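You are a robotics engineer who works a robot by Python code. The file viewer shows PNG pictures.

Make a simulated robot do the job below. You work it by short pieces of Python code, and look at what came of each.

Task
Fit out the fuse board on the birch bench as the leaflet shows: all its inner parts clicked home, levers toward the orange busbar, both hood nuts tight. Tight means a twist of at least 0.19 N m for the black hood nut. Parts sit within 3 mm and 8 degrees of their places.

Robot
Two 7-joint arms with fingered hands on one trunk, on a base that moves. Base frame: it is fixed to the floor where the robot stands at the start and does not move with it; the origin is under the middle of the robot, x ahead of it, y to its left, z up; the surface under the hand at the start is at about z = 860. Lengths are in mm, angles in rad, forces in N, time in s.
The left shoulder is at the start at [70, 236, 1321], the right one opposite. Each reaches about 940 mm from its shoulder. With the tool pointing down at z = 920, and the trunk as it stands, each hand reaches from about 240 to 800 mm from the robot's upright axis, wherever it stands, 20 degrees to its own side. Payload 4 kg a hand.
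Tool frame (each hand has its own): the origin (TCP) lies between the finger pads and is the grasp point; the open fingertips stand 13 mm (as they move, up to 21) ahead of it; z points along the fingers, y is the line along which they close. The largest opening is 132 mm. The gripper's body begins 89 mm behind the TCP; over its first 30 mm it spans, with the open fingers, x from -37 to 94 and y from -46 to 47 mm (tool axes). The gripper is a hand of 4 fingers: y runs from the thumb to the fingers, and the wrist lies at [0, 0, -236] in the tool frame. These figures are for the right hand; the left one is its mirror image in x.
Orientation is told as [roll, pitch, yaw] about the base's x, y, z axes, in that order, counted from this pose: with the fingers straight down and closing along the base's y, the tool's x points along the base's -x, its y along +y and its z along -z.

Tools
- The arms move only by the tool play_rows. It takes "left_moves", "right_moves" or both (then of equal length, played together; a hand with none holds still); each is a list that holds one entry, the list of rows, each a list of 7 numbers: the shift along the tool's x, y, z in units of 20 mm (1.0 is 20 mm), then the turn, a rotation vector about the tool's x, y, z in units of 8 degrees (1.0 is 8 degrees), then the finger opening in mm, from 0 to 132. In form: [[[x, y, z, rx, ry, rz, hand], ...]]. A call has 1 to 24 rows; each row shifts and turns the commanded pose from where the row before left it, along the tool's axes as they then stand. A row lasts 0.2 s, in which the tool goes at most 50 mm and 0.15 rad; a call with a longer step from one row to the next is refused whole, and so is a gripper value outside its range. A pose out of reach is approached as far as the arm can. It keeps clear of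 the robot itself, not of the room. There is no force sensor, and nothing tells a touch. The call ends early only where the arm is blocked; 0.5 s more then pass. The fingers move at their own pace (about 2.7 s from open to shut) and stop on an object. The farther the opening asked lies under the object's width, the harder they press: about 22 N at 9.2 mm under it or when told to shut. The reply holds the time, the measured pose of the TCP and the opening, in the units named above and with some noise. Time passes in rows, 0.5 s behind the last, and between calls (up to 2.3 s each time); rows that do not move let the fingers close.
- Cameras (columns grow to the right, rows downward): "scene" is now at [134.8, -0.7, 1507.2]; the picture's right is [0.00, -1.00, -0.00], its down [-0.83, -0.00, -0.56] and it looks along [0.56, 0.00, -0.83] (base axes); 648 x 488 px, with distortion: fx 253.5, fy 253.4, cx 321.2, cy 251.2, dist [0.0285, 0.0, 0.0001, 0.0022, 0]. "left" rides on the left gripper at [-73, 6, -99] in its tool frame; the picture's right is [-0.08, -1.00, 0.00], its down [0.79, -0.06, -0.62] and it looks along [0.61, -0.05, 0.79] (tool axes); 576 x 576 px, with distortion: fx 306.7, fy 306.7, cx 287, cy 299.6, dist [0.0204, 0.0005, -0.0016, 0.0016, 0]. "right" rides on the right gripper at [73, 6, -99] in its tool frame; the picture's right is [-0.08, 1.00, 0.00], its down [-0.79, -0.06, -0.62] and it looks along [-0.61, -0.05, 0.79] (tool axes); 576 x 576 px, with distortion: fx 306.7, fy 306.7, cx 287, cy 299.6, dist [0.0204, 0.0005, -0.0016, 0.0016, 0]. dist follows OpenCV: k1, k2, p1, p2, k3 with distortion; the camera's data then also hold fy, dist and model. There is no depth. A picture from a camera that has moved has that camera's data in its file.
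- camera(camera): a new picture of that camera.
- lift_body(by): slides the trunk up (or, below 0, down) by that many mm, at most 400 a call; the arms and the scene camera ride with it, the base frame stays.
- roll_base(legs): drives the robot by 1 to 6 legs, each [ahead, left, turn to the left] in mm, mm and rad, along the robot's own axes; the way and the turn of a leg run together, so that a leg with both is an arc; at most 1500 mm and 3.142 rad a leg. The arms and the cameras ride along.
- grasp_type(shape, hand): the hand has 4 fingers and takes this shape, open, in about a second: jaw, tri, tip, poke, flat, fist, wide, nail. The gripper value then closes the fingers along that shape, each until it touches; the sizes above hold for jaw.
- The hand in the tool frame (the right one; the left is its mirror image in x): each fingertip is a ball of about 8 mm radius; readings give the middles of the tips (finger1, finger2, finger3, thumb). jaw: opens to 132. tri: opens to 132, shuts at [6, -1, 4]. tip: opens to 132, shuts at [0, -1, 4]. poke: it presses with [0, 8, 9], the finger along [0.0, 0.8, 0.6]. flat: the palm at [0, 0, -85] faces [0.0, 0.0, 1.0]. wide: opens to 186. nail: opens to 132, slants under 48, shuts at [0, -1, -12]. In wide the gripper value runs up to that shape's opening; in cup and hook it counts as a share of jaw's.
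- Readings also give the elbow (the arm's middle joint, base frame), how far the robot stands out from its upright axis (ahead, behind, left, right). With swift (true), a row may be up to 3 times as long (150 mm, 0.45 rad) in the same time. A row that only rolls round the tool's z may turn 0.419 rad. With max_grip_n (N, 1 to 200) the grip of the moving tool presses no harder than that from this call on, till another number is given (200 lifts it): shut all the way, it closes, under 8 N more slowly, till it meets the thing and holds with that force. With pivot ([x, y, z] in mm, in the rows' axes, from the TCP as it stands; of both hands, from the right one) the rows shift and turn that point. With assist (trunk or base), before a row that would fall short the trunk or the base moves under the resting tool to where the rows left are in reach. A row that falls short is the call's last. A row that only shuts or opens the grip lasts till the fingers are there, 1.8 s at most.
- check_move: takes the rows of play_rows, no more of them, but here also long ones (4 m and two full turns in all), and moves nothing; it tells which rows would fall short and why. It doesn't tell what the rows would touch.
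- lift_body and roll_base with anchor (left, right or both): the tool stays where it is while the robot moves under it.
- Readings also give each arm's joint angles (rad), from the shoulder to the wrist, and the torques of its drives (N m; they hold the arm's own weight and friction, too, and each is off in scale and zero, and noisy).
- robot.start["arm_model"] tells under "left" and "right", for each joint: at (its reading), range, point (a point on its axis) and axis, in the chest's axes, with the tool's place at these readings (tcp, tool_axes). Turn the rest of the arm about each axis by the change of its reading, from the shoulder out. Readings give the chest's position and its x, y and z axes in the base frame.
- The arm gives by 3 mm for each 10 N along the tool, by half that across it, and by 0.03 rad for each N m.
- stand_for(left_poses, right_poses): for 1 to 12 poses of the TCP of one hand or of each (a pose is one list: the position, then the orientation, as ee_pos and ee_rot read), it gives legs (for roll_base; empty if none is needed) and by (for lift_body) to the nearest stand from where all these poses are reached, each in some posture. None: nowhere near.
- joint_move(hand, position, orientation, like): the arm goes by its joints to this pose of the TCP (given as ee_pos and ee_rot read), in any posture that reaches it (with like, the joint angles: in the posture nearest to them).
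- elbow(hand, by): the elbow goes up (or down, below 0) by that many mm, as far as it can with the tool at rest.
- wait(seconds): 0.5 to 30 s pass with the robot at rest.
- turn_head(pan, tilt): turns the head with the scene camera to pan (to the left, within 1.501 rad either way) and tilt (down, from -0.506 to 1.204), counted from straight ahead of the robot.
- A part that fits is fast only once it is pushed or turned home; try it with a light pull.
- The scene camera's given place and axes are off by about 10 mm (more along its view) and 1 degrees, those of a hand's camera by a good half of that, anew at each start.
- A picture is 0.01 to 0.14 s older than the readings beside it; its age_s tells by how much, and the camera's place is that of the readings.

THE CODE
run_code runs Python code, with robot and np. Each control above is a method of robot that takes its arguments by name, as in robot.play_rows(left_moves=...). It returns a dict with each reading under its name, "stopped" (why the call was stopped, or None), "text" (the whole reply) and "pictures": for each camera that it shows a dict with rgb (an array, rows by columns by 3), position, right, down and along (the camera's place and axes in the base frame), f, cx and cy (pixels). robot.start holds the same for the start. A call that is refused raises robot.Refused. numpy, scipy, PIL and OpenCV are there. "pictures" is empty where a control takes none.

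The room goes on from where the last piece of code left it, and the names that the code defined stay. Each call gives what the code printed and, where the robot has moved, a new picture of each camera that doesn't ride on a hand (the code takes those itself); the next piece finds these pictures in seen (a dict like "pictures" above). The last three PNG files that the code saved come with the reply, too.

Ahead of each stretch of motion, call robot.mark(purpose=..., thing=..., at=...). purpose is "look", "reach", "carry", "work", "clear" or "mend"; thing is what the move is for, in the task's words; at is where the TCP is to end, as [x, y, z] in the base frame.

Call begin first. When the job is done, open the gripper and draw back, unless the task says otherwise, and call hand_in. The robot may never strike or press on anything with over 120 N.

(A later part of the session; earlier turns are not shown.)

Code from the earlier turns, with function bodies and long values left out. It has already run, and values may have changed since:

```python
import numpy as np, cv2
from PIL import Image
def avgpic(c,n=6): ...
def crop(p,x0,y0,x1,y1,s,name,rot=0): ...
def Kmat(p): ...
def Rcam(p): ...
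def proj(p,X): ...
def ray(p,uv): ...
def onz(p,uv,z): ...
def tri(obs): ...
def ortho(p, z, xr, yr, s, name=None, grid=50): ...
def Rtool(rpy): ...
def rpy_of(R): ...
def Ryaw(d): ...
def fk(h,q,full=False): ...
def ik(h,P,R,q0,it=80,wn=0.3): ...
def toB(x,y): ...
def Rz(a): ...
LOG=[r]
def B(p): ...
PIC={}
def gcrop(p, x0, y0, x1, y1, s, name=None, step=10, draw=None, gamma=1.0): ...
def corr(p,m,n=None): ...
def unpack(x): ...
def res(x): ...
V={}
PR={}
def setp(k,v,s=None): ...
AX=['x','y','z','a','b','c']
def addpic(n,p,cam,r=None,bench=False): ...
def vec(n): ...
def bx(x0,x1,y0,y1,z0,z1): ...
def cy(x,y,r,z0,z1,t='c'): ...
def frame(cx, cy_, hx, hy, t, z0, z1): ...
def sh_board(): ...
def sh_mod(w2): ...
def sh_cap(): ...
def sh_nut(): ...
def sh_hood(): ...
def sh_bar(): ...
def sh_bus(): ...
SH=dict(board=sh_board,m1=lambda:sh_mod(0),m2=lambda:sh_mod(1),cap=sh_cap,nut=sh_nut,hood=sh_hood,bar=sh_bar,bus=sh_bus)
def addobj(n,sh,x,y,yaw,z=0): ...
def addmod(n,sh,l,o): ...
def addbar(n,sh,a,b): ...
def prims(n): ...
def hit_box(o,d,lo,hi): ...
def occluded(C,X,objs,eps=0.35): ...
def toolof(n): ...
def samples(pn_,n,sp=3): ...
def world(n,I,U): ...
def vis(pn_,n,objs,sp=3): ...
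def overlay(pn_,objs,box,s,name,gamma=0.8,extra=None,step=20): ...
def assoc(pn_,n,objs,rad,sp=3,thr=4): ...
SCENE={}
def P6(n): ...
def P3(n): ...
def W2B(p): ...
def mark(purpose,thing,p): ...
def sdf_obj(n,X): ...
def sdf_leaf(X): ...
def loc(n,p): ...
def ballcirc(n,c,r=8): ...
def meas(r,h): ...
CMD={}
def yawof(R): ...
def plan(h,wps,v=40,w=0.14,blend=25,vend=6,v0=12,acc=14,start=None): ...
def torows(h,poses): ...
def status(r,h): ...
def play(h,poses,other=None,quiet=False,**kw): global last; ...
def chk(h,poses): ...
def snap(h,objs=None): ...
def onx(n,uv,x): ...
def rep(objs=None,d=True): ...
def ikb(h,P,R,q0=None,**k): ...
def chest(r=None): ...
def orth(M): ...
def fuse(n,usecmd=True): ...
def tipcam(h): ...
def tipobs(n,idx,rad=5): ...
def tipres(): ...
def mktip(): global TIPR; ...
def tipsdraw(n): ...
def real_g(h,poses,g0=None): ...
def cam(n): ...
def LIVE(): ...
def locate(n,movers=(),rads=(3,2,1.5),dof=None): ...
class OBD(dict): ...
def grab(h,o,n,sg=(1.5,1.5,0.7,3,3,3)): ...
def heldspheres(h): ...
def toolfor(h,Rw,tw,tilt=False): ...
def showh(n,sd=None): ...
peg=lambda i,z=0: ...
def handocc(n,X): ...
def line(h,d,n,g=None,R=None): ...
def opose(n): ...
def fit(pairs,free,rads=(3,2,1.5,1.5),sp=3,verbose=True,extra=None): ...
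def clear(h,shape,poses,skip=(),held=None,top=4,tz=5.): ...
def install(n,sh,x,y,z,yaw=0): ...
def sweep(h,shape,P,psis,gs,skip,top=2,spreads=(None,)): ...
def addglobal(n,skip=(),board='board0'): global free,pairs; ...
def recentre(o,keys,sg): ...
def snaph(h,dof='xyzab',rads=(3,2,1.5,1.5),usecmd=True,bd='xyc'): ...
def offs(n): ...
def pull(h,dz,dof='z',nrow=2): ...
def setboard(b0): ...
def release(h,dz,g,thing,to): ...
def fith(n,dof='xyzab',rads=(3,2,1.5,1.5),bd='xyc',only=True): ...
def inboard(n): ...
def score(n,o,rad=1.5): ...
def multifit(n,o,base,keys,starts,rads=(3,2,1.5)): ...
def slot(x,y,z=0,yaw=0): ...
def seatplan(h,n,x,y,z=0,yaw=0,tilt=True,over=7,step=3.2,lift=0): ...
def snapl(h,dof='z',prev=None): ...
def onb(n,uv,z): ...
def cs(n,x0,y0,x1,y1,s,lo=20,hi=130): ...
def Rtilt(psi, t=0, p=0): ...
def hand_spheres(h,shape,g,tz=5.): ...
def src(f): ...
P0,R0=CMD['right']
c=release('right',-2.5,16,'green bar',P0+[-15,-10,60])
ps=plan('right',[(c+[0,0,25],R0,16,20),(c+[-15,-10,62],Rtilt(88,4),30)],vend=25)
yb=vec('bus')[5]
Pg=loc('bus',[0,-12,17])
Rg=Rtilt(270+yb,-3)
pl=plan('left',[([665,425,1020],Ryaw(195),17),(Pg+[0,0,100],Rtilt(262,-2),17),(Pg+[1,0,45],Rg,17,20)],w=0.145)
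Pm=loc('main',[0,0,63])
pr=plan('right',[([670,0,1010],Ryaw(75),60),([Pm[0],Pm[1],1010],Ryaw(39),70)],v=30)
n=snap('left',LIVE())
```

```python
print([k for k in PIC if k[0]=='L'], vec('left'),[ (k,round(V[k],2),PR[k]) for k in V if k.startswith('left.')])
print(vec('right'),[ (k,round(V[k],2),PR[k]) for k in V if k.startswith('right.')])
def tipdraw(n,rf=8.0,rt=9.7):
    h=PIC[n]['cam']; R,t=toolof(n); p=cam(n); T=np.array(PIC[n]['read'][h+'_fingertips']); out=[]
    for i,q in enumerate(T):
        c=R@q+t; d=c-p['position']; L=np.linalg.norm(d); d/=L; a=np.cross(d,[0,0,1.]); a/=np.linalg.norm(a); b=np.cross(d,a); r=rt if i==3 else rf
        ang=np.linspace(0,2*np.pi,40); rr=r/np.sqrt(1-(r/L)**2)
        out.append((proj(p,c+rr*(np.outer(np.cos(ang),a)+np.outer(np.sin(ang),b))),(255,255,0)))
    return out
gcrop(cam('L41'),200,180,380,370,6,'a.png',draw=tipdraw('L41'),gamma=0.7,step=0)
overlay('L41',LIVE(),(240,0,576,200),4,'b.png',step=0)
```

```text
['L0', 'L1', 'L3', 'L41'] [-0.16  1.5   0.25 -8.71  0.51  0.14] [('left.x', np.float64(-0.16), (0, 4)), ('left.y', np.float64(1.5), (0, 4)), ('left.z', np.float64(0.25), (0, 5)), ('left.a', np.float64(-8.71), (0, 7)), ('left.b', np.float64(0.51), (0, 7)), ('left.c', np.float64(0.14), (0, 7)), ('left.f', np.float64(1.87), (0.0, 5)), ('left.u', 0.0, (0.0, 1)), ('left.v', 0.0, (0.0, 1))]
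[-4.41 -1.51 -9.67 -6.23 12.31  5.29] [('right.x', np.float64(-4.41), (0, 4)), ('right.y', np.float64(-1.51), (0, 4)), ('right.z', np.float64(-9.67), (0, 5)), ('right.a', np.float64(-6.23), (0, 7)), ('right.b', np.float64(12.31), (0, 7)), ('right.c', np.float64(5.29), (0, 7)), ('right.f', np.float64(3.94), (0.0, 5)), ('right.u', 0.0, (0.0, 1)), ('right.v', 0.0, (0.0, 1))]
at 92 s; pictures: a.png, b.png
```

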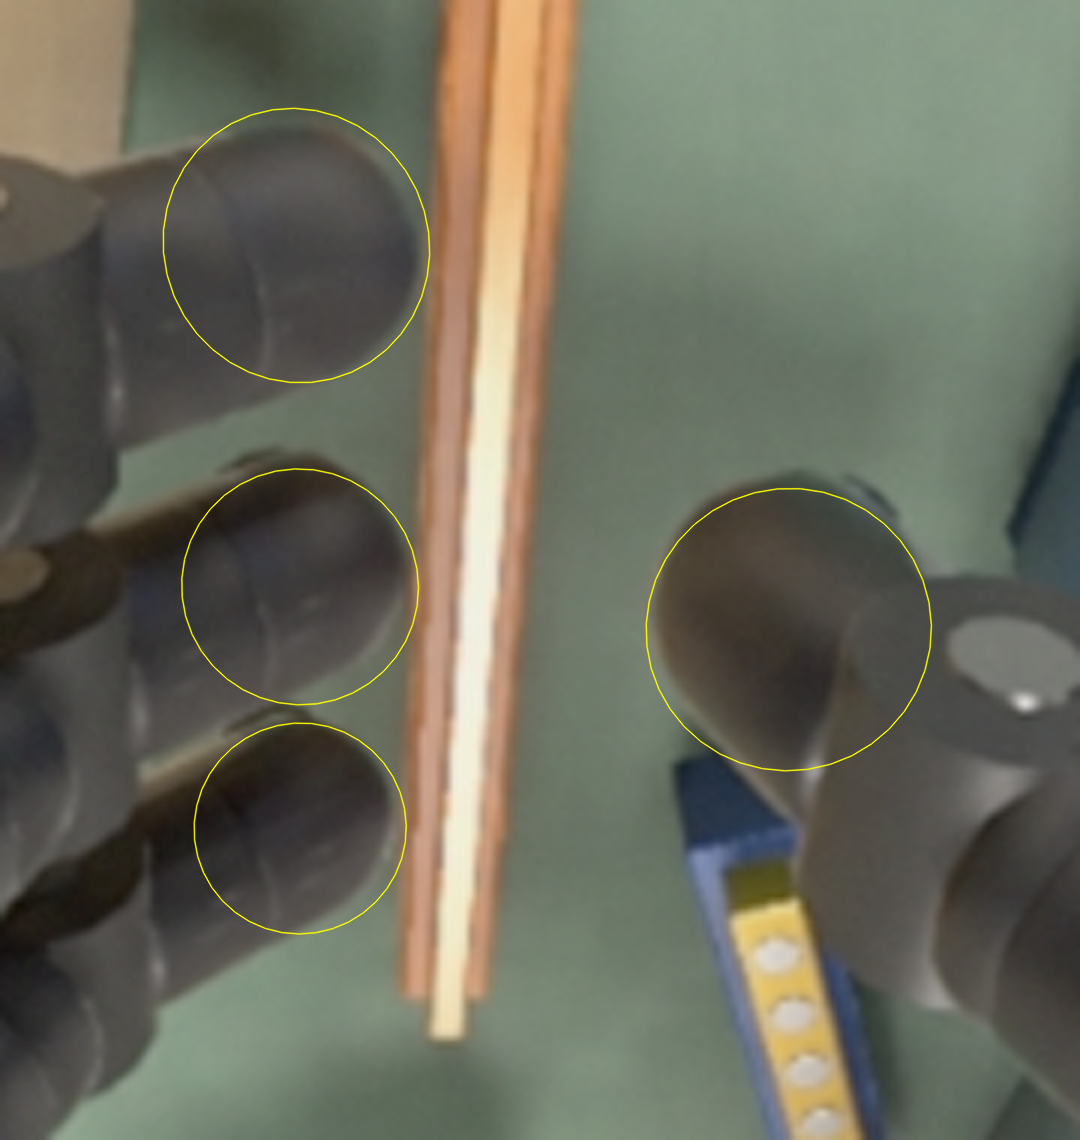

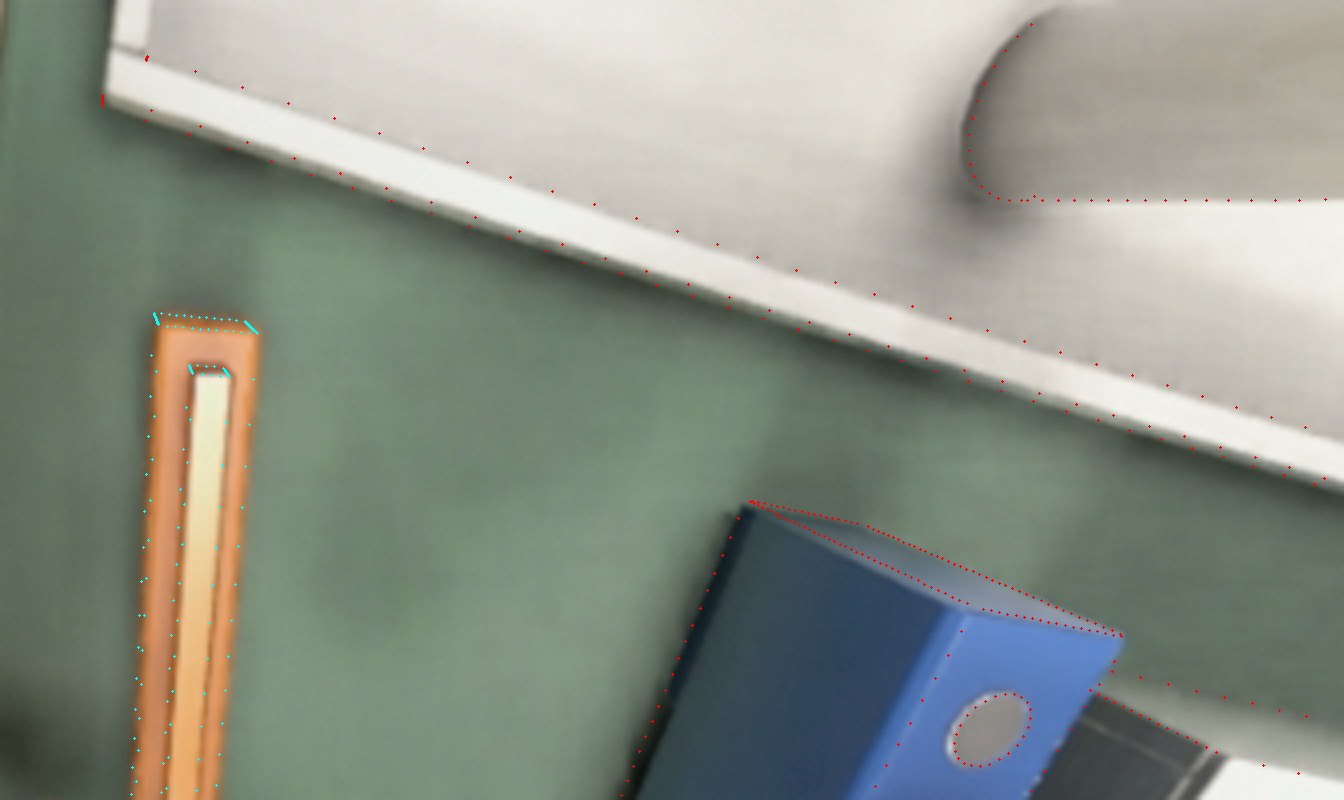

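```python
Ls=['L0','L1','L3','L41']
print({p:SCENE[p] for p in Ls[:3]})
lo_=['bus','bbar','blu2','grnL','gr3','hood']
for o in lo_: recentre(o,'xyc',(1,1,1))
prs=[(p,o) for p in Ls for o in SCENE[p] if o in lo_ or (p=='L41' and o=='board')]
sd=fit(prs,sum([P6(p) for p in Ls],[])+sum([P3(o) for o in lo_],[])+P6('left')+['left.f'],rads=(3,2,1.5,1.5))
print(vec('left'),V['left.f'],[vec(p) for p in Ls])
for o in lo_: print(o,vec(o))
print(offs('L41'))
overlay('L41',LIVE(),(240,0,576,300),4,'b.png',step=0)
```

```text
{'L0': ['board0', 'blu1', 'gr1', 'yel', 'gr2', 'grnR', 'main', 'rcd', 'blu2', 'grnL', 'gr3', 'cap1', 'cap2', 'cap3', 'nutA', 'nutB', 'hood', 'gbar', 'bbar', 'bus'], 'L1': ['board0', 'blu1', 'gr1', 'yel', 'gr2', 'grnR', 'main', 'rcd', 'blu2', 'grnL', 'gr3', 'cap1', 'cap2', 'cap3', 'nutA', 'nutB', 'hood', 'gbar', 'bbar', 'bus'], 'L3': ['board0', 'blu1', 'gr1', 'yel', 'gr2', 'grnR', 'main', 'rcd', 'blu2', 'grnL', 'gr3', 'cap1', 'cap2', 'cap3', 'nutA', 'nutB', 'hood', 'gbar', 'bbar', 'bus']}
n 2795 med|e| 0.24 last step 0.15
[-0.23  1.45  0.52 -9.08  1.02  0.06] -0.5568892856245415 [array([ 0.19,  0.23,  0.02, -0.3 , -0.25, -0.54]), array([ 0.27,  0.14,  0.42, -0.25, -0.34, -0.6 ]), array([-0.09, -0.06,  0.04,  0.96, -0.55,  1.33]), array([-0.52,  0.47, -0.44,  1.6 , -1.25, -0.25])]
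bus [709.87 364.69   0.     0.     0.     9.78]
bbar [650.88 441.27   0.     0.     0.    29.5 ]
blu2 [646.2  332.41   0.     0.     0.    93.88]
grnL [ 705.75  528.05    0.      0.      0.   -125.33]
gr3 [679.05 617.52   0.     0.     0.     5.24]
hood [525.31 462.69   0.     0.     0.     1.29]
(array([-1.61,  0.88, -0.16]), array([[ 1.  ,  0.01,  0.  ],
       [-0.01,  1.  , -0.  ],
       [-0.  ,  0.  ,  1.  ]]))
at 92 s; pictures: b.png
```

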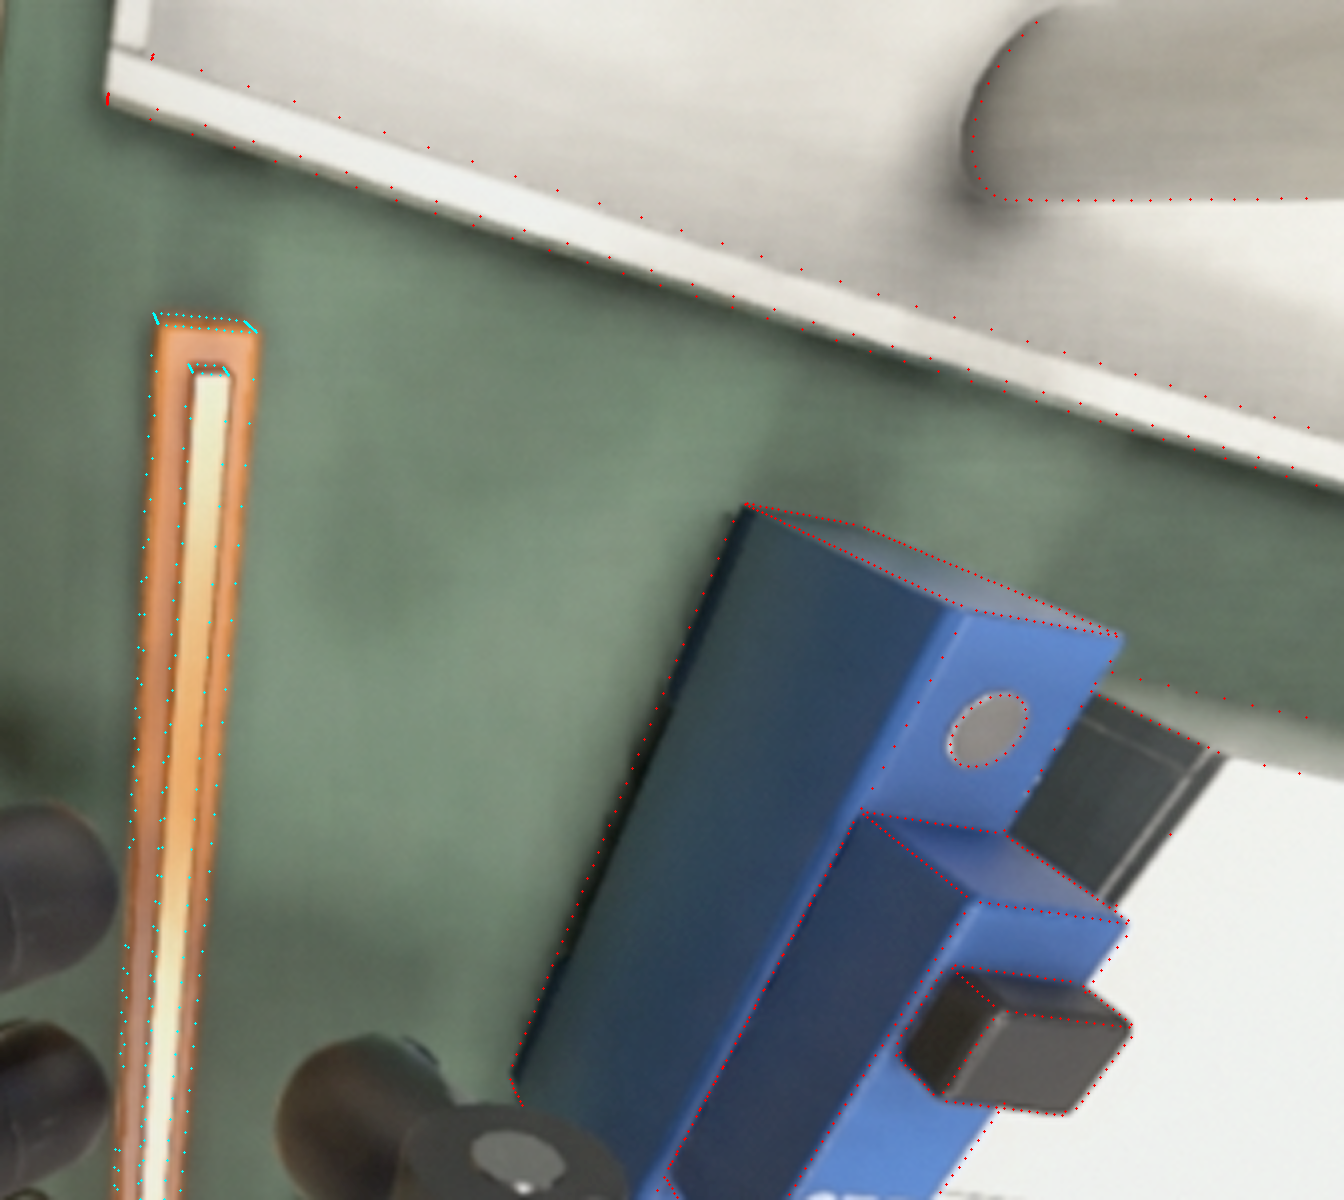

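```python
for r in LOG[-16:-1]:
    print(r['time'],r['right_grip_width'],r['right_fingertips'])
for s in (-16,-12,-8):
  for t in (-3,0,3,6):
    Rw,tw=slot(V['oV'],V['oW']); P=tw+Rw@np.array([2,s,17])
    print(s,t,[clear('left','jaw',[(P,Rtilt(270.3,t),g)],skip=('bus',),top=3) for g in (6,14)])
```

```text
66.0 25.1 [[22.8, 20.7, 4.9], [0.3, 20.8, 5.4], [-22.9, 20.8, 4.9], [0.8, -22.3, 3.9]]
68.2 9.2 [[23.2, 11.5, 4.1], [-0.2, 10.6, 4.7], [-22.7, 11.1, 5.2], [0.3, -15.3, 3.1]]
69.3 8.2 [[23.0, 9.7, 3.6], [0.4, 8.5, 5.3], [-22.8, 6.9, 3.9], [-0.1, -11.2, 1.1]]
70.3 6.7 [[23.0, 9.7, 3.6], [-0.7, 7.7, 4.8], [-22.8, 6.9, 3.9], [0.3, -10.2, 2.2]]
73.5 5.9 [[22.6, 8.3, 4.1], [-0.7, 7.7, 4.8], [-23.8, 8.1, 5.5], [0.3, -10.2, 2.2]]
75.1 6.2 [[23.4, 9.6, 3.5], [-0.7, 7.7, 4.8], [-23.1, 7.8, 3.1], [0.3, -10.2, 2.2]]
76.9 6.2 [[23.4, 9.6, 3.5], [-0.7, 7.7, 4.8], [-23.3, 7.8, 5.7], [0.3, -10.2, 2.2]]
78.7 6.7 [[23.4, 9.6, 3.5], [-0.1, 7.4, 3.2], [-23.1, 8.1, 4.2], [0.3, -10.2, 2.2]]
79.6 6.0 [[23.4, 9.6, 3.5], [-0.1, 8.0, 4.8], [-23.1, 8.1, 4.2], [0.3, -10.2, 2.2]]
80.1 6.0 [[23.4, 9.6, 3.5], [-0.1, 8.0, 4.8], [-23.1, 8.1, 4.2], [0.3, -10.2, 2.2]]
81.3 6.0 [[23.4, 9.6, 3.5], [-0.1, 8.0, 4.8], [-22.4, 8.2, 4.6], [0.3, -10.2, 2.2]]
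82.3 6.4 [[23.4, 9.6, 3.5], [0.5, 8.7, 5.3], [-22.4, 8.2, 4.6], [0.5, -9.5, 0.9]]
83.2 6.3 [[23.4, 9.6, 3.5], [0.5, 8.7, 5.3], [-22.4, 8.2, 4.6], [0.5, -9.5, 0.9]]
84.8 16.3 [[23.1, 15.9, 5.6], [-0.1, 15.1, 5.1], [-23.1, 16.2, 4.9], [0.3, -16.0, 3.5]]
86.6 30.4 [[23.2, 22.8, 5.1], [0.4, 22.9, 5.0], [-22.4, 23.7, 5.4], [-0.1, -23.9, 3.2]]
-16 -3 [[('board', (1.2, 'outtip')), ('capP2', (2.6, 'thumbtip')), ('rcd', (8.7, 'thumb2'))], [('capP2', (1.6, 'thumbtip')), ('board', (3.2, 'midtip')), ('rcd', (7.3, 'thumb2'))]]
-16 0 [[('board', (0.6, 'thumbtip')), ('capP2', (2.5, 'thumb0')), ('rcd', (6.6, 'thumb2'))], [('capP2', (1.5, 'thumbtip')), ('board', (2.6, 'thumbtip')), ('rcd', (5.2, 'thumb2'))]]
-16 3 [[('board', (-0.1, 'thumbtip')), ('capP2', (2.2, 'thumb0')), ('rcd', (4.6, 'thumb2'))], [('capP2', (1.5, 'thumb0')), ('board', (1.8, 'thumbtip')), ('rcd', (3.2, 'thumb2'))]]
-16 6 [[('board', (-0.7, 'thumbtip')), ('capP2', (2.0, 'thumb0')), ('rcd', (2.8, 'thumb2'))], [('board', (1.0, 'thumbtip')), ('rcd', (1.3, 'thumb2')), ('capP2', (1.3, 'thumb0'))]]
-12 -3 [[('board', (1.2, 'outtip')), ('capP2', (6.4, 'thumbtip')), ('rcd', (7.8, 'thumb2'))], [('board', (3.2, 'midtip')), ('capP2', (5.5, 'thumbtip')), ('rcd', (6.5, 'thumb2'))]]
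-12 0 [[('board', (0.6, 'thumbtip')), ('rcd', (5.7, 'thumb2')), ('capP2', (6.2, 'thumb0'))], [('board', (2.6, 'thumbtip')), ('rcd', (4.4, 'thumb2')), ('capP2', (5.5, 'thumbtip'))]]
-12 3 [[('board', (-0.1, 'thumbtip')), ('rcd', (3.8, 'thumb2')), ('capP2', (6.0, 'thumb0'))], [('board', (1.8, 'thumbtip')), ('rcd', (2.4, 'thumb2')), ('capP2', (5.4, 'thumb0'))]]
-12 6 [[('board', (-0.7, 'thumbtip')), ('rcd', (1.9, 'thumb2')), ('capP2', (5.9, 'thumb0'))], [('rcd', (0.5, 'thumb2')), ('board', (1.0, 'thumbtip')), ('capP2', (5.3, 'thumb0'))]]
-8 -3 [[('board', (1.2, 'outtip')), ('rcd', (7.0, 'thumb2')), ('mat', (9.9, 'midtip'))], [('board', (3.2, 'midtip')), ('rcd', (5.7, 'thumb2')), ('capP2', (9.5, 'thumbtip'))]]
-8 0 [[('board', (0.6, 'thumbtip')), ('rcd', (4.9, 'thumb2')), ('capP2', (10.0, 'thumb0'))], [('board', (2.6, 'thumbtip')), ('rcd', (3.5, 'thumb2')), ('capP2', (9.4, 'thumbtip'))]]
-8 3 [[('board', (-0.1, 'thumbtip')), ('rcd', (2.9, 'thumb2')), ('mat', (9.8, 'thumbtip'))], [('rcd', (1.5, 'thumb2')), ('board', (1.8, 'thumbtip')), ('capP2', (9.4, 'thumb0'))]]
-8 6 [[('board', (-0.7, 'thumbtip')), ('rcd', (1.1, 'thumb2')), ('mat', (9.2, 'thumbtip'))], [('rcd', (-0.3, 'thumb2')), ('board', (1.0, 'thumbtip')), ('mat', (8.8, 'thumbtip'))]]
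at 92 s; pictures: none, as the robot has not moved
```

```python
dP,dR=offs('L41'); yb=vec('bus')[5]
Pg=loc('bus',[1.3,-12,16.8]); Rg=Rtilt(270+yb,-2.5)
print(clear('left','jaw',[(Pg+[0,0,dz],Rg,17) for dz in (0,5,10,20,30,40)],skip=('bus',),top=3))
Rc=dR.T@Rg
pl=plan('left',[(Pg-dP+[0,0,30],Rc,17,14),(Pg-dP,Rc,17,12)],vend=4)
mark('reach','orange busbar',Pg)
play('left',pl)
n=snap('left',LIVE()); fuse(n); d=locate(n,['bus','blu2'])
R,t=toolof(n); Rb,tb=opose('bus'); print('tool in bus',Rb.T@(t-tb))
overlay(n,LIVE(),(0,0,576,576),2,'a.png',step=0)
```

```text
[('mat', (3.1, 'midtip')), ('blu2', (3.7, 'thumb2')), ('hood', (44.7, 'thumb2'))]
left t=93.6 stop=None cmd=[714.8  352.2  887.27] yaw=-79.9 meas-cmd=[-2.19  0.11  0.23] rot(mrad)=[ 3.  0. -1.] grip=17.1 tips=[[-23.4, 16.1, 5.7], [0.5, 15.7, 4.3], [23.1, 15.7, 4.9], [1.1, -17.8, 3.8]]
   q=[1.543, 0.295, -2.019, 0.909, -1.211, 0.279, 2.402] tau=[23.31, 0.71, 7.37, -1.85, 0.08, -0.08, 0.15] trunk=[-800.0, 140.0]
L42 tool [713.51 352.25 886.76] tool-cmd [-1.29  0.05 -0.51] rot mrad [ 4.6  0.5 -0.7] noise [-0.15 -0.15 -0.25  1.45 -1.18 -0.32]
   bus [710.01 364.47   0.     0.     0.     9.64] sd [0.07 0.05 0.05]
   blu2 [646.26 332.04   0.     0.     0.    94.44] sd [0.11 0.05 0.13]
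tool in bus [  1.4  -12.63  16.45]
at 94 s; pictures: scene, a.png
```

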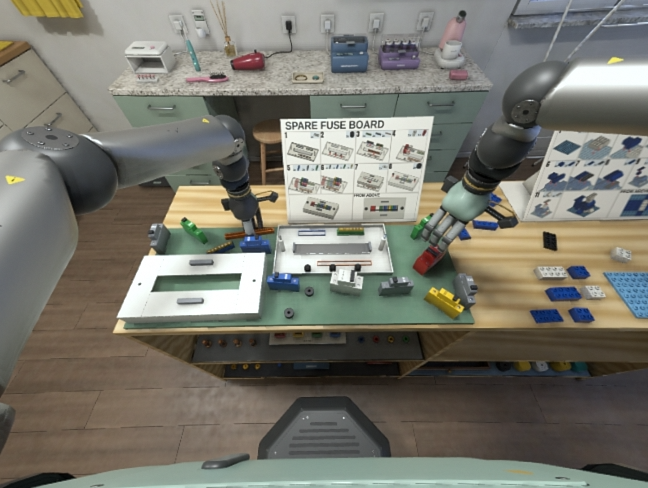

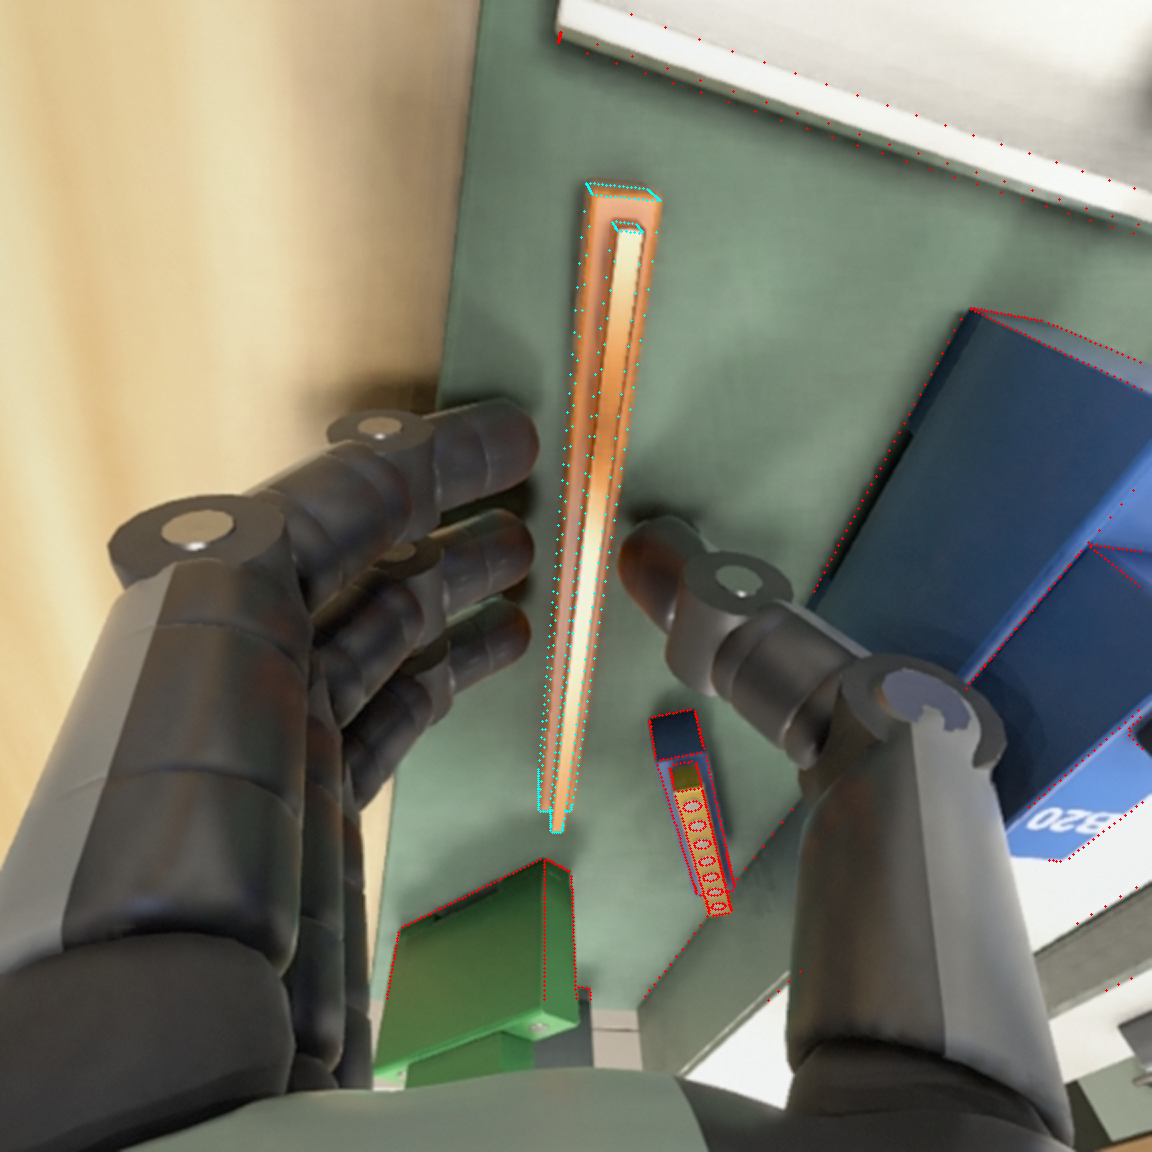

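```python
grab('left','bus','L42')
play('left',[(CMD['left'][0],CMD['left'][1],0)],max_grip_n=10)
n=snap('left',LIVE()); fuse(n); SCENE[n].append(f'bush@{n}')
fit([(n,o) for o in LIVE()],P6(n),rads=(3,2,1.5))
recentre('bush','xyzabc',(2,1.5,1,3,8,3))
sd=multifit(n,f'bush@{n}','bush','xyzabc',[{},{'x':-1.5},{'x':1.5},{'b':-5},{'b':5},{'b':-9},{'b':9}]); showh(n,sd)
overlay(n,SCENE[n],(220,60,400,440),3.5,'a.png',step=0)
```

```text
bush [-12.61  -0.64 -16.51  -0.09  -2.34  89.61]
left t=94.9 stop=None cmd=[714.8  352.2  887.27] yaw=-79.9 meas-cmd=[-2.18  0.42  0.43] rot(mrad)=[ 3.  0. -1.] grip=6.0 tips=[[-22.6, 11.0, 5.0], [0.3, 10.9, 5.5], [23.1, 11.5, 5.3], [0.3, -12.0, 3.3]]
   q=[1.543, 0.297, -2.019, 0.909, -1.21, 0.279, 2.402] tau=[22.58, 0.27, 6.88, -2.09, -0.13, -0.06, 0.11] trunk=[-800.0, 140.0]
n 648 med|e| 0.41 last step 0.24
scores [129, 130, 128, 141, 309, 192, 120] bush [-13.21  -1.05 -18.62   1.51   2.59  90.08] sd [0.09 0.08 0.28 0.19 0.23 0.03]
L43 tool-cmd [-1.41  0.36 -0.4 ] rot mrad [ 4.7  0.5 -1. ] noise [-0.27 -0.09 -0.32  1.62 -0.8  -0.58]
  in hand [-13.21  -1.05 -18.62   1.51   2.59  90.08] sd [0.09 0.08 0.28 0.19 0.23 0.03] | in board [ 61.83 253.3   -1.97] [1.62 4.93 9.76]
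at 95 s; pictures: scene, a.png
```

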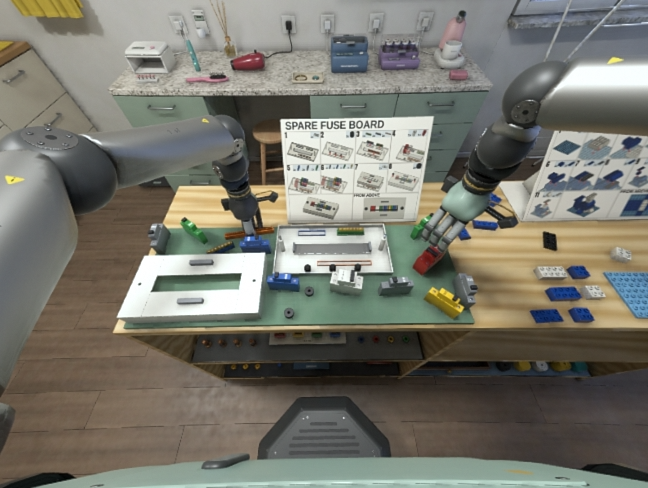

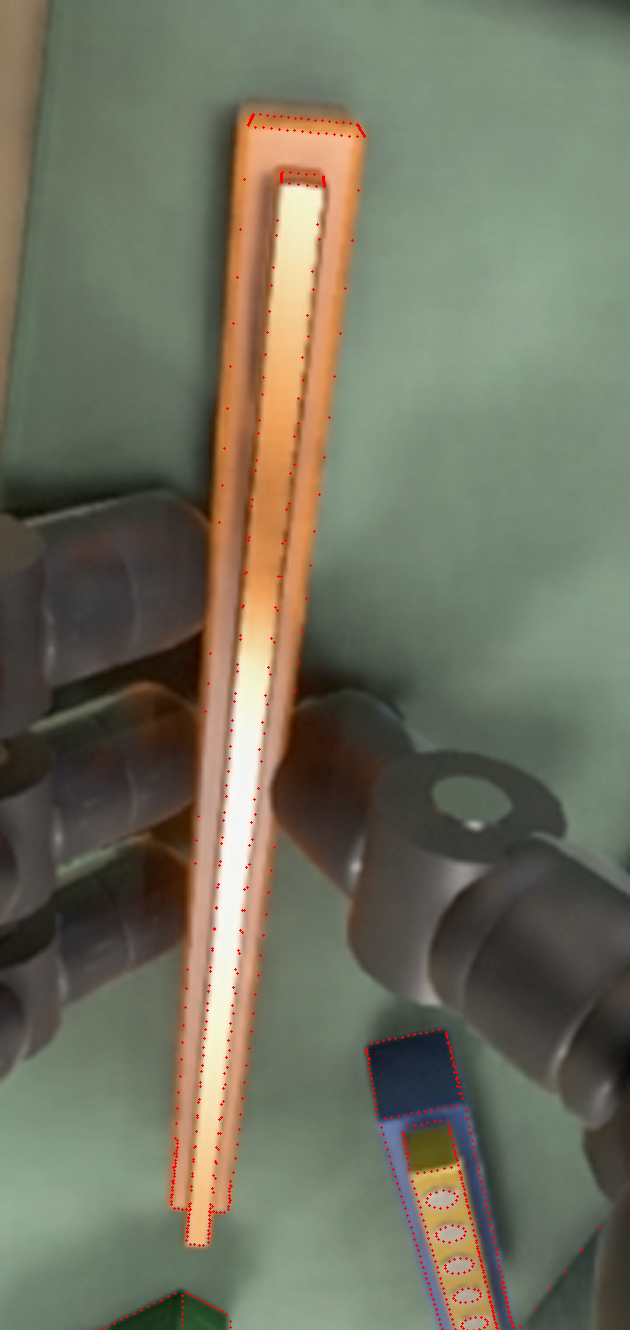

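```python
for a,v_ in zip(AX,[-12.6,-1,-16.4,0,0,90]): V['bush.'+a]=v_
recentre('bush','xyzabc',(1,2,.5,.3,8,1))
sd=multifit('L43','bush@L43','bush','xyzabc',[{'y':y,'b':b} for y in (-1.5,-.7,0,.7) for b in (-3,0,3)]); showh('L43',sd)
overlay('L43',SCENE['L43'],(260,70,350,160),10,'a.png',step=0)
Image.fromarray(np.hstack([cs('L42',270,75,350,155,8,20,230),cs('L43',265,75,345,155,8,20,230)])).save('b.png')
overlay('L43',SCENE['L43'],(220,60,400,440),3.5,'c.png',step=0)
```

```text
scores [133, 173, 143, 135, 91, 296, 124, 266, 299, 125, 270, 232] bush [-12.93  -1.06 -17.49   0.59   2.79  90.11] sd [0.09 0.08 0.25 0.18 0.24 0.03]
L43 tool-cmd [-1.41  0.36 -0.4 ] rot mrad [ 4.7  0.5 -1. ] noise [-0.27 -0.09 -0.32  1.62 -0.8  -0.58]
  in hand [-12.93  -1.06 -17.49   0.59   2.79  90.11] sd [0.09 0.08 0.25 0.18 0.24 0.03] | in board [ 61.9  253.04  -0.85] [0.71 5.13 9.79]
at 95 s; pictures: a.png, b.png, c.png
```

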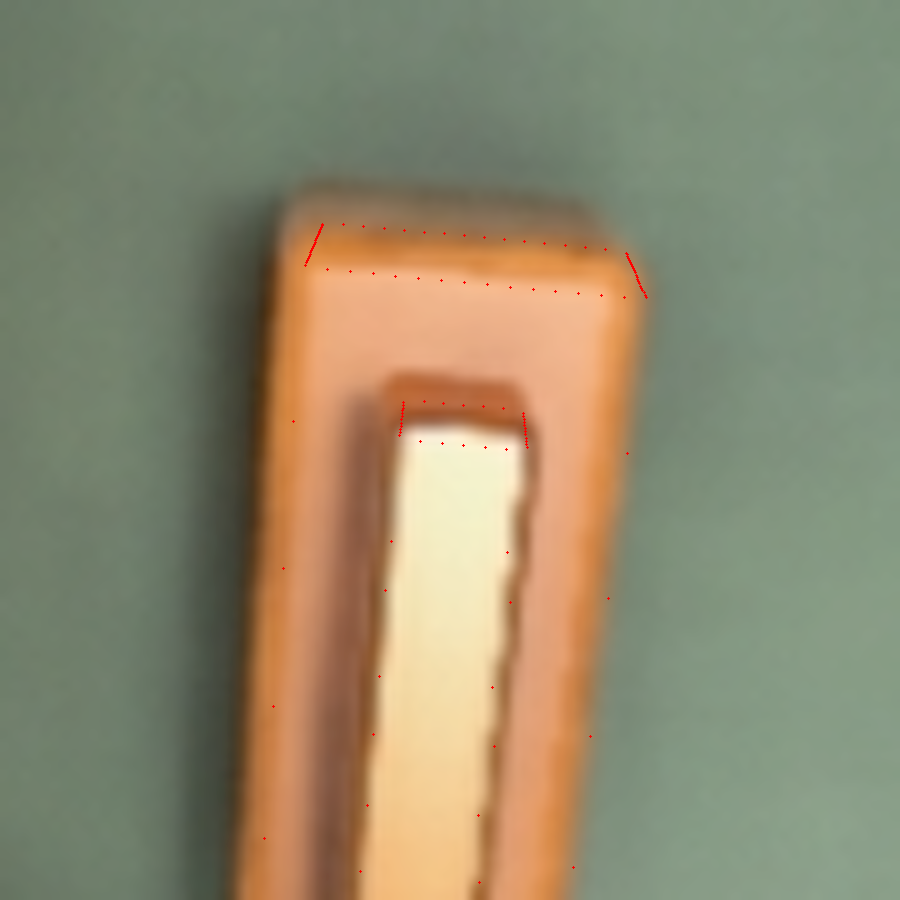

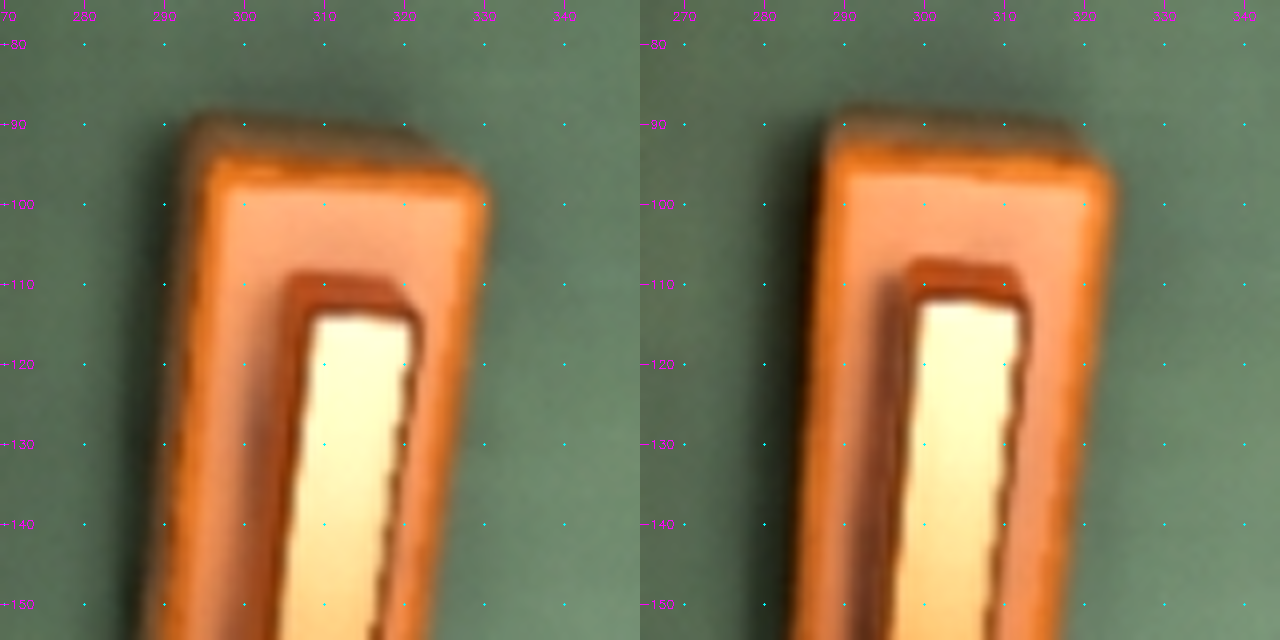

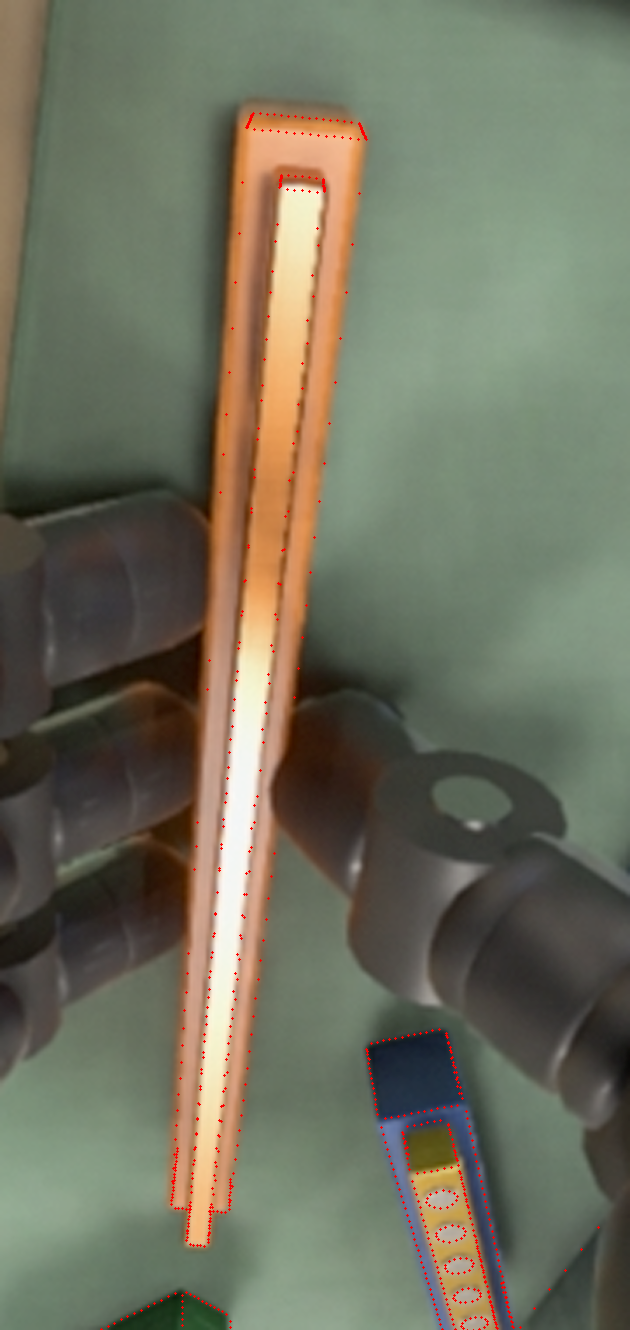

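```python
setp('bv',0.8,0.4)
SH['bus']=lambda:[bx(-V['busW'],V['busW'],-V['busL'],V['busL'],0,V['busH']-V['bv']),bx(-V['busW']+V['bv'],V['busW']-V['bv'],-V['busL']+V['bv'],V['busL']-V['bv'],V['busH']-0.01,V['busH']),bx(-V['cbW'],V['cbW'],-V['cbL'],V['cbL'],V['busH'],V['cbH'])]
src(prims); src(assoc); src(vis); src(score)
Image.fromarray(np.hstack([cs('L42',255,380,305,430,12,20,230),cs('L43',255,380,305,430,12,20,230)])).save('b.png')
```

```text
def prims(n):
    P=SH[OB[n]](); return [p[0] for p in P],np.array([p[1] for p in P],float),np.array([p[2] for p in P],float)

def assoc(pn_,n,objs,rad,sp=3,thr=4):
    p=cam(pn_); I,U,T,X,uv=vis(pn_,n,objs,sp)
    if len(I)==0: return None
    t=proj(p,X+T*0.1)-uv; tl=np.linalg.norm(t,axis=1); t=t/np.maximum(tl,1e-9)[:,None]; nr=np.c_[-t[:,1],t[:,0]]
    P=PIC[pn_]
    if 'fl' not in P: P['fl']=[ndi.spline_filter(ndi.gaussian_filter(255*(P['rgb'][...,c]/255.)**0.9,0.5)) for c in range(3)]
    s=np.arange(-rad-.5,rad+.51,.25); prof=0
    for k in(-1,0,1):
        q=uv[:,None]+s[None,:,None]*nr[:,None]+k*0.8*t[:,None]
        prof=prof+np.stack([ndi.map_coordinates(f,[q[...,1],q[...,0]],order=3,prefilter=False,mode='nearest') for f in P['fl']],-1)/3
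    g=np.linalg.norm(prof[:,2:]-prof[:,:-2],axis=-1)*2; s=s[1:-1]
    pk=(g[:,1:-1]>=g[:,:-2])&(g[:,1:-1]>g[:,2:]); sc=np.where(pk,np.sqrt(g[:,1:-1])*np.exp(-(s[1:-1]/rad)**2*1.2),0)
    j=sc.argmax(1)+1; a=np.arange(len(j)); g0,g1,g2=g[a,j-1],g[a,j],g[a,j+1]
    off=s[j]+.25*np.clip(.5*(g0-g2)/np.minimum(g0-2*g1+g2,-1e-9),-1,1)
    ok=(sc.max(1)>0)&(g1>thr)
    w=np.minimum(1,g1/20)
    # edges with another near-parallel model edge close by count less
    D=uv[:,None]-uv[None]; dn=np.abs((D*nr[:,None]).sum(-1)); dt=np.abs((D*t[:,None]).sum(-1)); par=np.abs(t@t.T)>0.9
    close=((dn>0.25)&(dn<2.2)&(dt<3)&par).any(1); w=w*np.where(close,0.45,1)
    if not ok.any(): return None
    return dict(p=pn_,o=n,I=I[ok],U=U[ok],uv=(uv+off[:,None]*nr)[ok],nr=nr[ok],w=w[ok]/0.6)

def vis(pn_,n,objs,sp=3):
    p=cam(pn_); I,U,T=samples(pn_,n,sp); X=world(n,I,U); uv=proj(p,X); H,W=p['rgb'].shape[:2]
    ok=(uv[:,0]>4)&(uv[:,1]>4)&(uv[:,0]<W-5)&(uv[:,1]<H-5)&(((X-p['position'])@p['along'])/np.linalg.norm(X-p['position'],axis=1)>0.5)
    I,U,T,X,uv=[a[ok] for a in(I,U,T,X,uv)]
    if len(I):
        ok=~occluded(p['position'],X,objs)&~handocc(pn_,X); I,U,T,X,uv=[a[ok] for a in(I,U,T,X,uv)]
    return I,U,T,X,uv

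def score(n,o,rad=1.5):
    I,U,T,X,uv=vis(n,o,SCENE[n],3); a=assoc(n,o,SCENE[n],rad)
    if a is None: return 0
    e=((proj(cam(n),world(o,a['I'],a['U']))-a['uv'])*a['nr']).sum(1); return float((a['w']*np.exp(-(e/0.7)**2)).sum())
at 95 s; pictures: b.png
```

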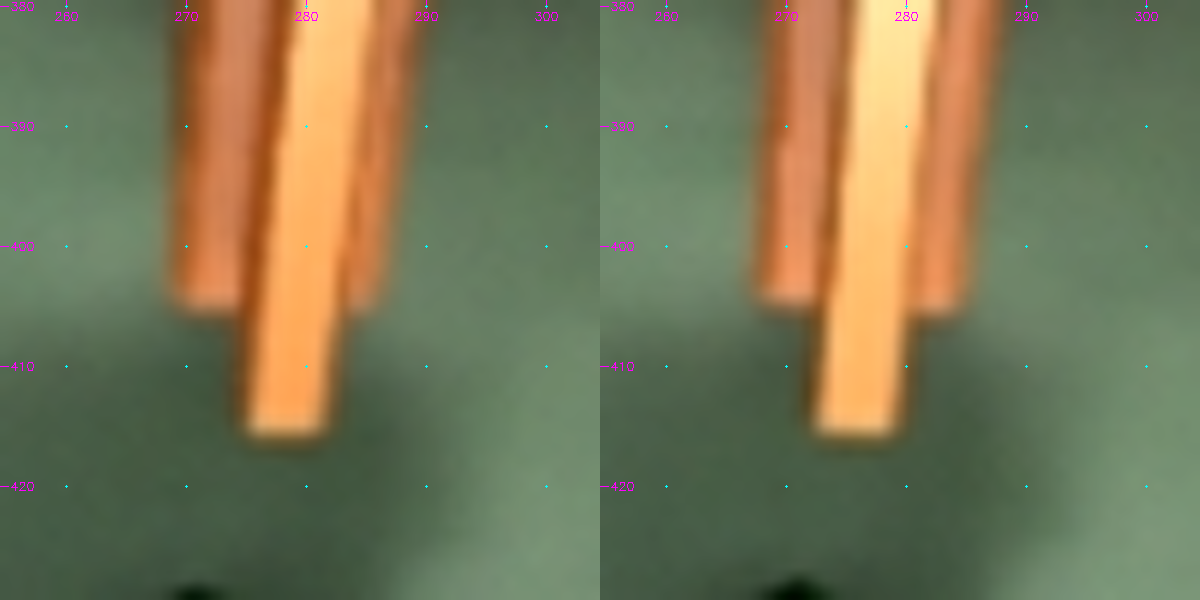

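```python
from scipy.optimize import least_squares
def kfit(n,o,base,keys,K,verbose=True):
    """K: list of (local point, uv)"""
    ks=[f'{base}.{a}' if '.' not in a and a not in V else a for a in keys]
    def res(x):
        for k,v_ in zip(ks,x): V[k]=v_
        R,t=opose(o); X=np.array([k[0] for k in K],float)@R.T+t
        return np.r_[((proj(cam(n),X)-np.array([k[1] for k in K]))/0.3).ravel(),[(V[k]-PR[k][0])/PR[k][1] for k in ks]]
    s=least_squares(res,[V[k] for k in ks]); r=res(s.x)
    if verbose: print(base,vec(base),'res px',(r[:2*len(K)]*0.3).round(1),'sd',np.sqrt(np.diag(np.linalg.inv(s.jac.T@s.jac))).round(2))
Rb,tb=opose('bus')
k42=[((307.6,90.2),0),((312.5,98.4),15),((314.7,114.1),23.1),((278.4,415.8),23.1),((277.5,405.4),15)]
KP=[]
for uv,z in k42:
    q=(onz(cam('L42'),uv,V['z0']+z).ravel()-tb)@Rb; KP.append(q); print(q)
k43=[(303.7,88.8),(305.4,96.7),(305.9,112.2),(275.8,415.8),(276.2,405.4)]
for a,v_ in zip(AX,[-12.6,-1,-16.4,0,0,90]): V['bush.'+a]=v_
recentre('bush','xyzabc',(1,2,.5,.5,8,1))
kfit('L43','bush@L43','bush','xyzabc',list(zip(KP,k43))); showh('L43')
overlay('L43',SCENE['L43'],(260,70,350,160),10,'a.png',step=0)
overlay('L43',SCENE['L43'],(255,380,305,430),12,'b.png',step=0)
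```

```text
[  0.21 -75.47   0.  ]
[  0.16 -74.9   15.  ]
[  0.07 -72.36  23.1 ]
[-0.38 72.25 23.1 ]
[-0.2  74.91 15.  ]
bush [-12.35   0.07 -16.34  -0.09   0.47  90.02] res px [ 0.   0.1  0.1 -0.  -0.1 -0.   0.2 -0.  -0.2 -0. ] sd [0.09 0.11 0.24 0.16 0.3  0.05]
L43 tool-cmd [-1.41  0.36 -0.4 ] rot mrad [ 4.7  0.5 -1. ] noise [-0.27 -0.09 -0.32  1.62 -0.8  -0.58]
  in hand [-12.35   0.07 -16.34  -0.09   0.47  90.02] sd  | in board [ 63.16 252.66   0.26] [0.02 2.81 9.69]
at 95 s; pictures: a.png, b.png
```

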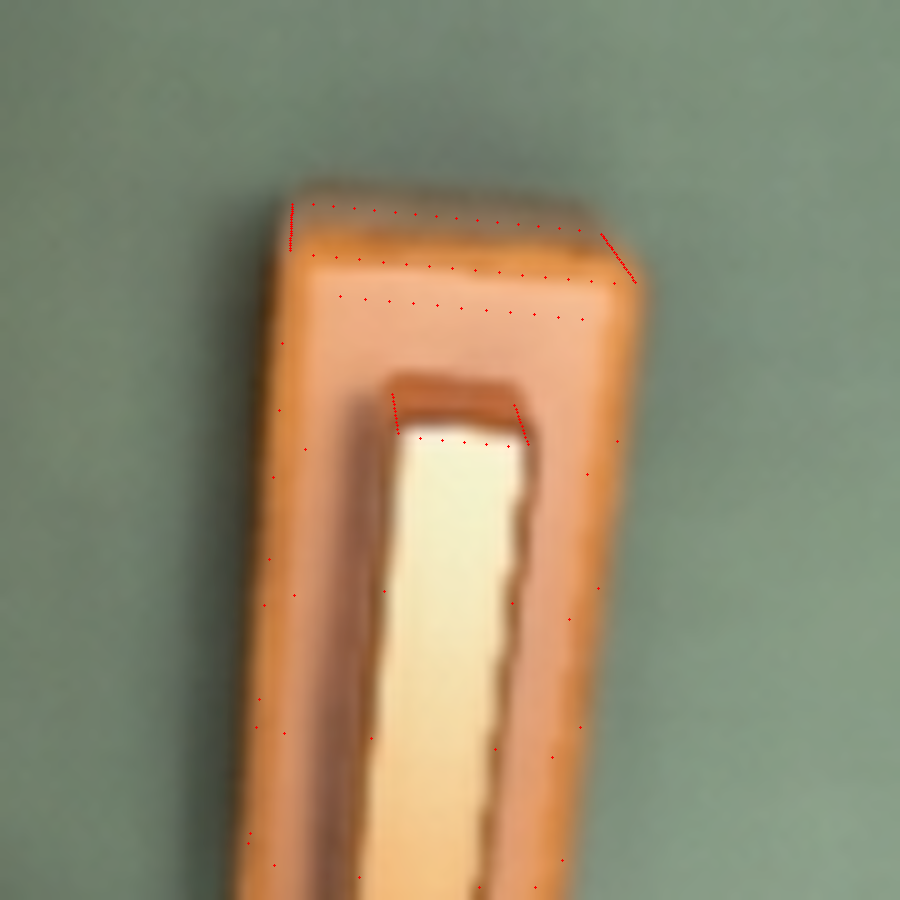

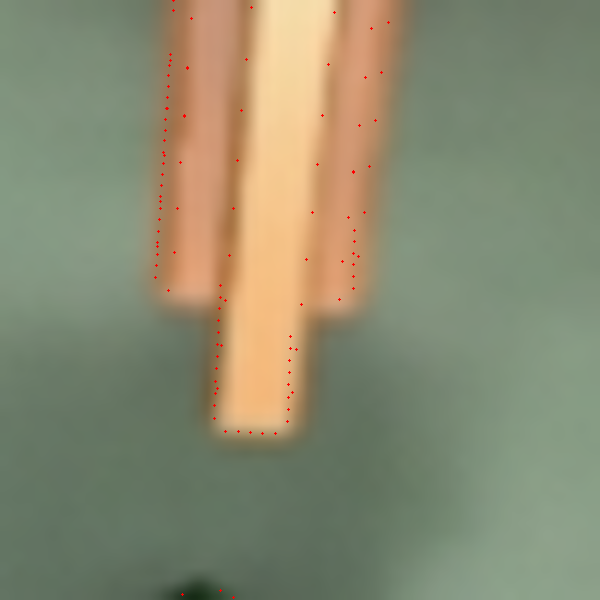

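```python
KP=[np.array(a) for a in [(0,-75.45,0),(0,-74.9,15),(0,-72.3,23.1),(0,72.3,23.1),(0,74.9,15)]]
kfit('L43','bush@L43','bush','xyzabc',list(zip(KP,k43)))
dP,dR=offs('L43')
Rw,tw=slot(V['oV'],V['oW']); Pt,Rt=toolfor('left',Rw,tw,True); print(Pt,yawof(Rt))
P0,R0=CMD['left']
wp=[(P0+[1.5,0,20],R0,0,14),(P0+[3,-3,95],R0,0,28),(np.r_[Pt[:2]+[12,12],985],Rt,0,40),(Pt-dP+[6,0,34],Rt,0,20)]
pl=plan('left',wp,v0=6)
print(len(pl),clear('left','jaw',[(p+dP,r,7) for p,r,g in pl[2:]],held=heldspheres('left'),top=6)); print(chk('left',pl))
```

```text
bush [-12.35   0.09 -16.41  -0.03   0.13  90.17] res px [-0.   0.1  0.2 -0.2 -0.1  0.1  0.1  0.  -0.1 -0. ] sd [0.09 0.11 0.24 0.16 0.3  0.05]
[600.06  64.99 893.2 ] -89.82942151798161
15 [('rcd', (18.5, 'thumb2')), ('capP1', (21.5, 'held')), ('capP2', (21.5, 'held')), ('board', (22.2, 'held')), ('blu2', (22.3, 'held')), ('capP0', (32.4, 'held'))]
every row is in reach
left fingertips at the last pose, as now bent (base frame): [[600.0, -148.0, 923.0], [607.0, -126.0, 923.0], [614.0, -104.0, 923.0], [585.0, -119.0, 925.0]]
at 95 s; pictures: scene
```

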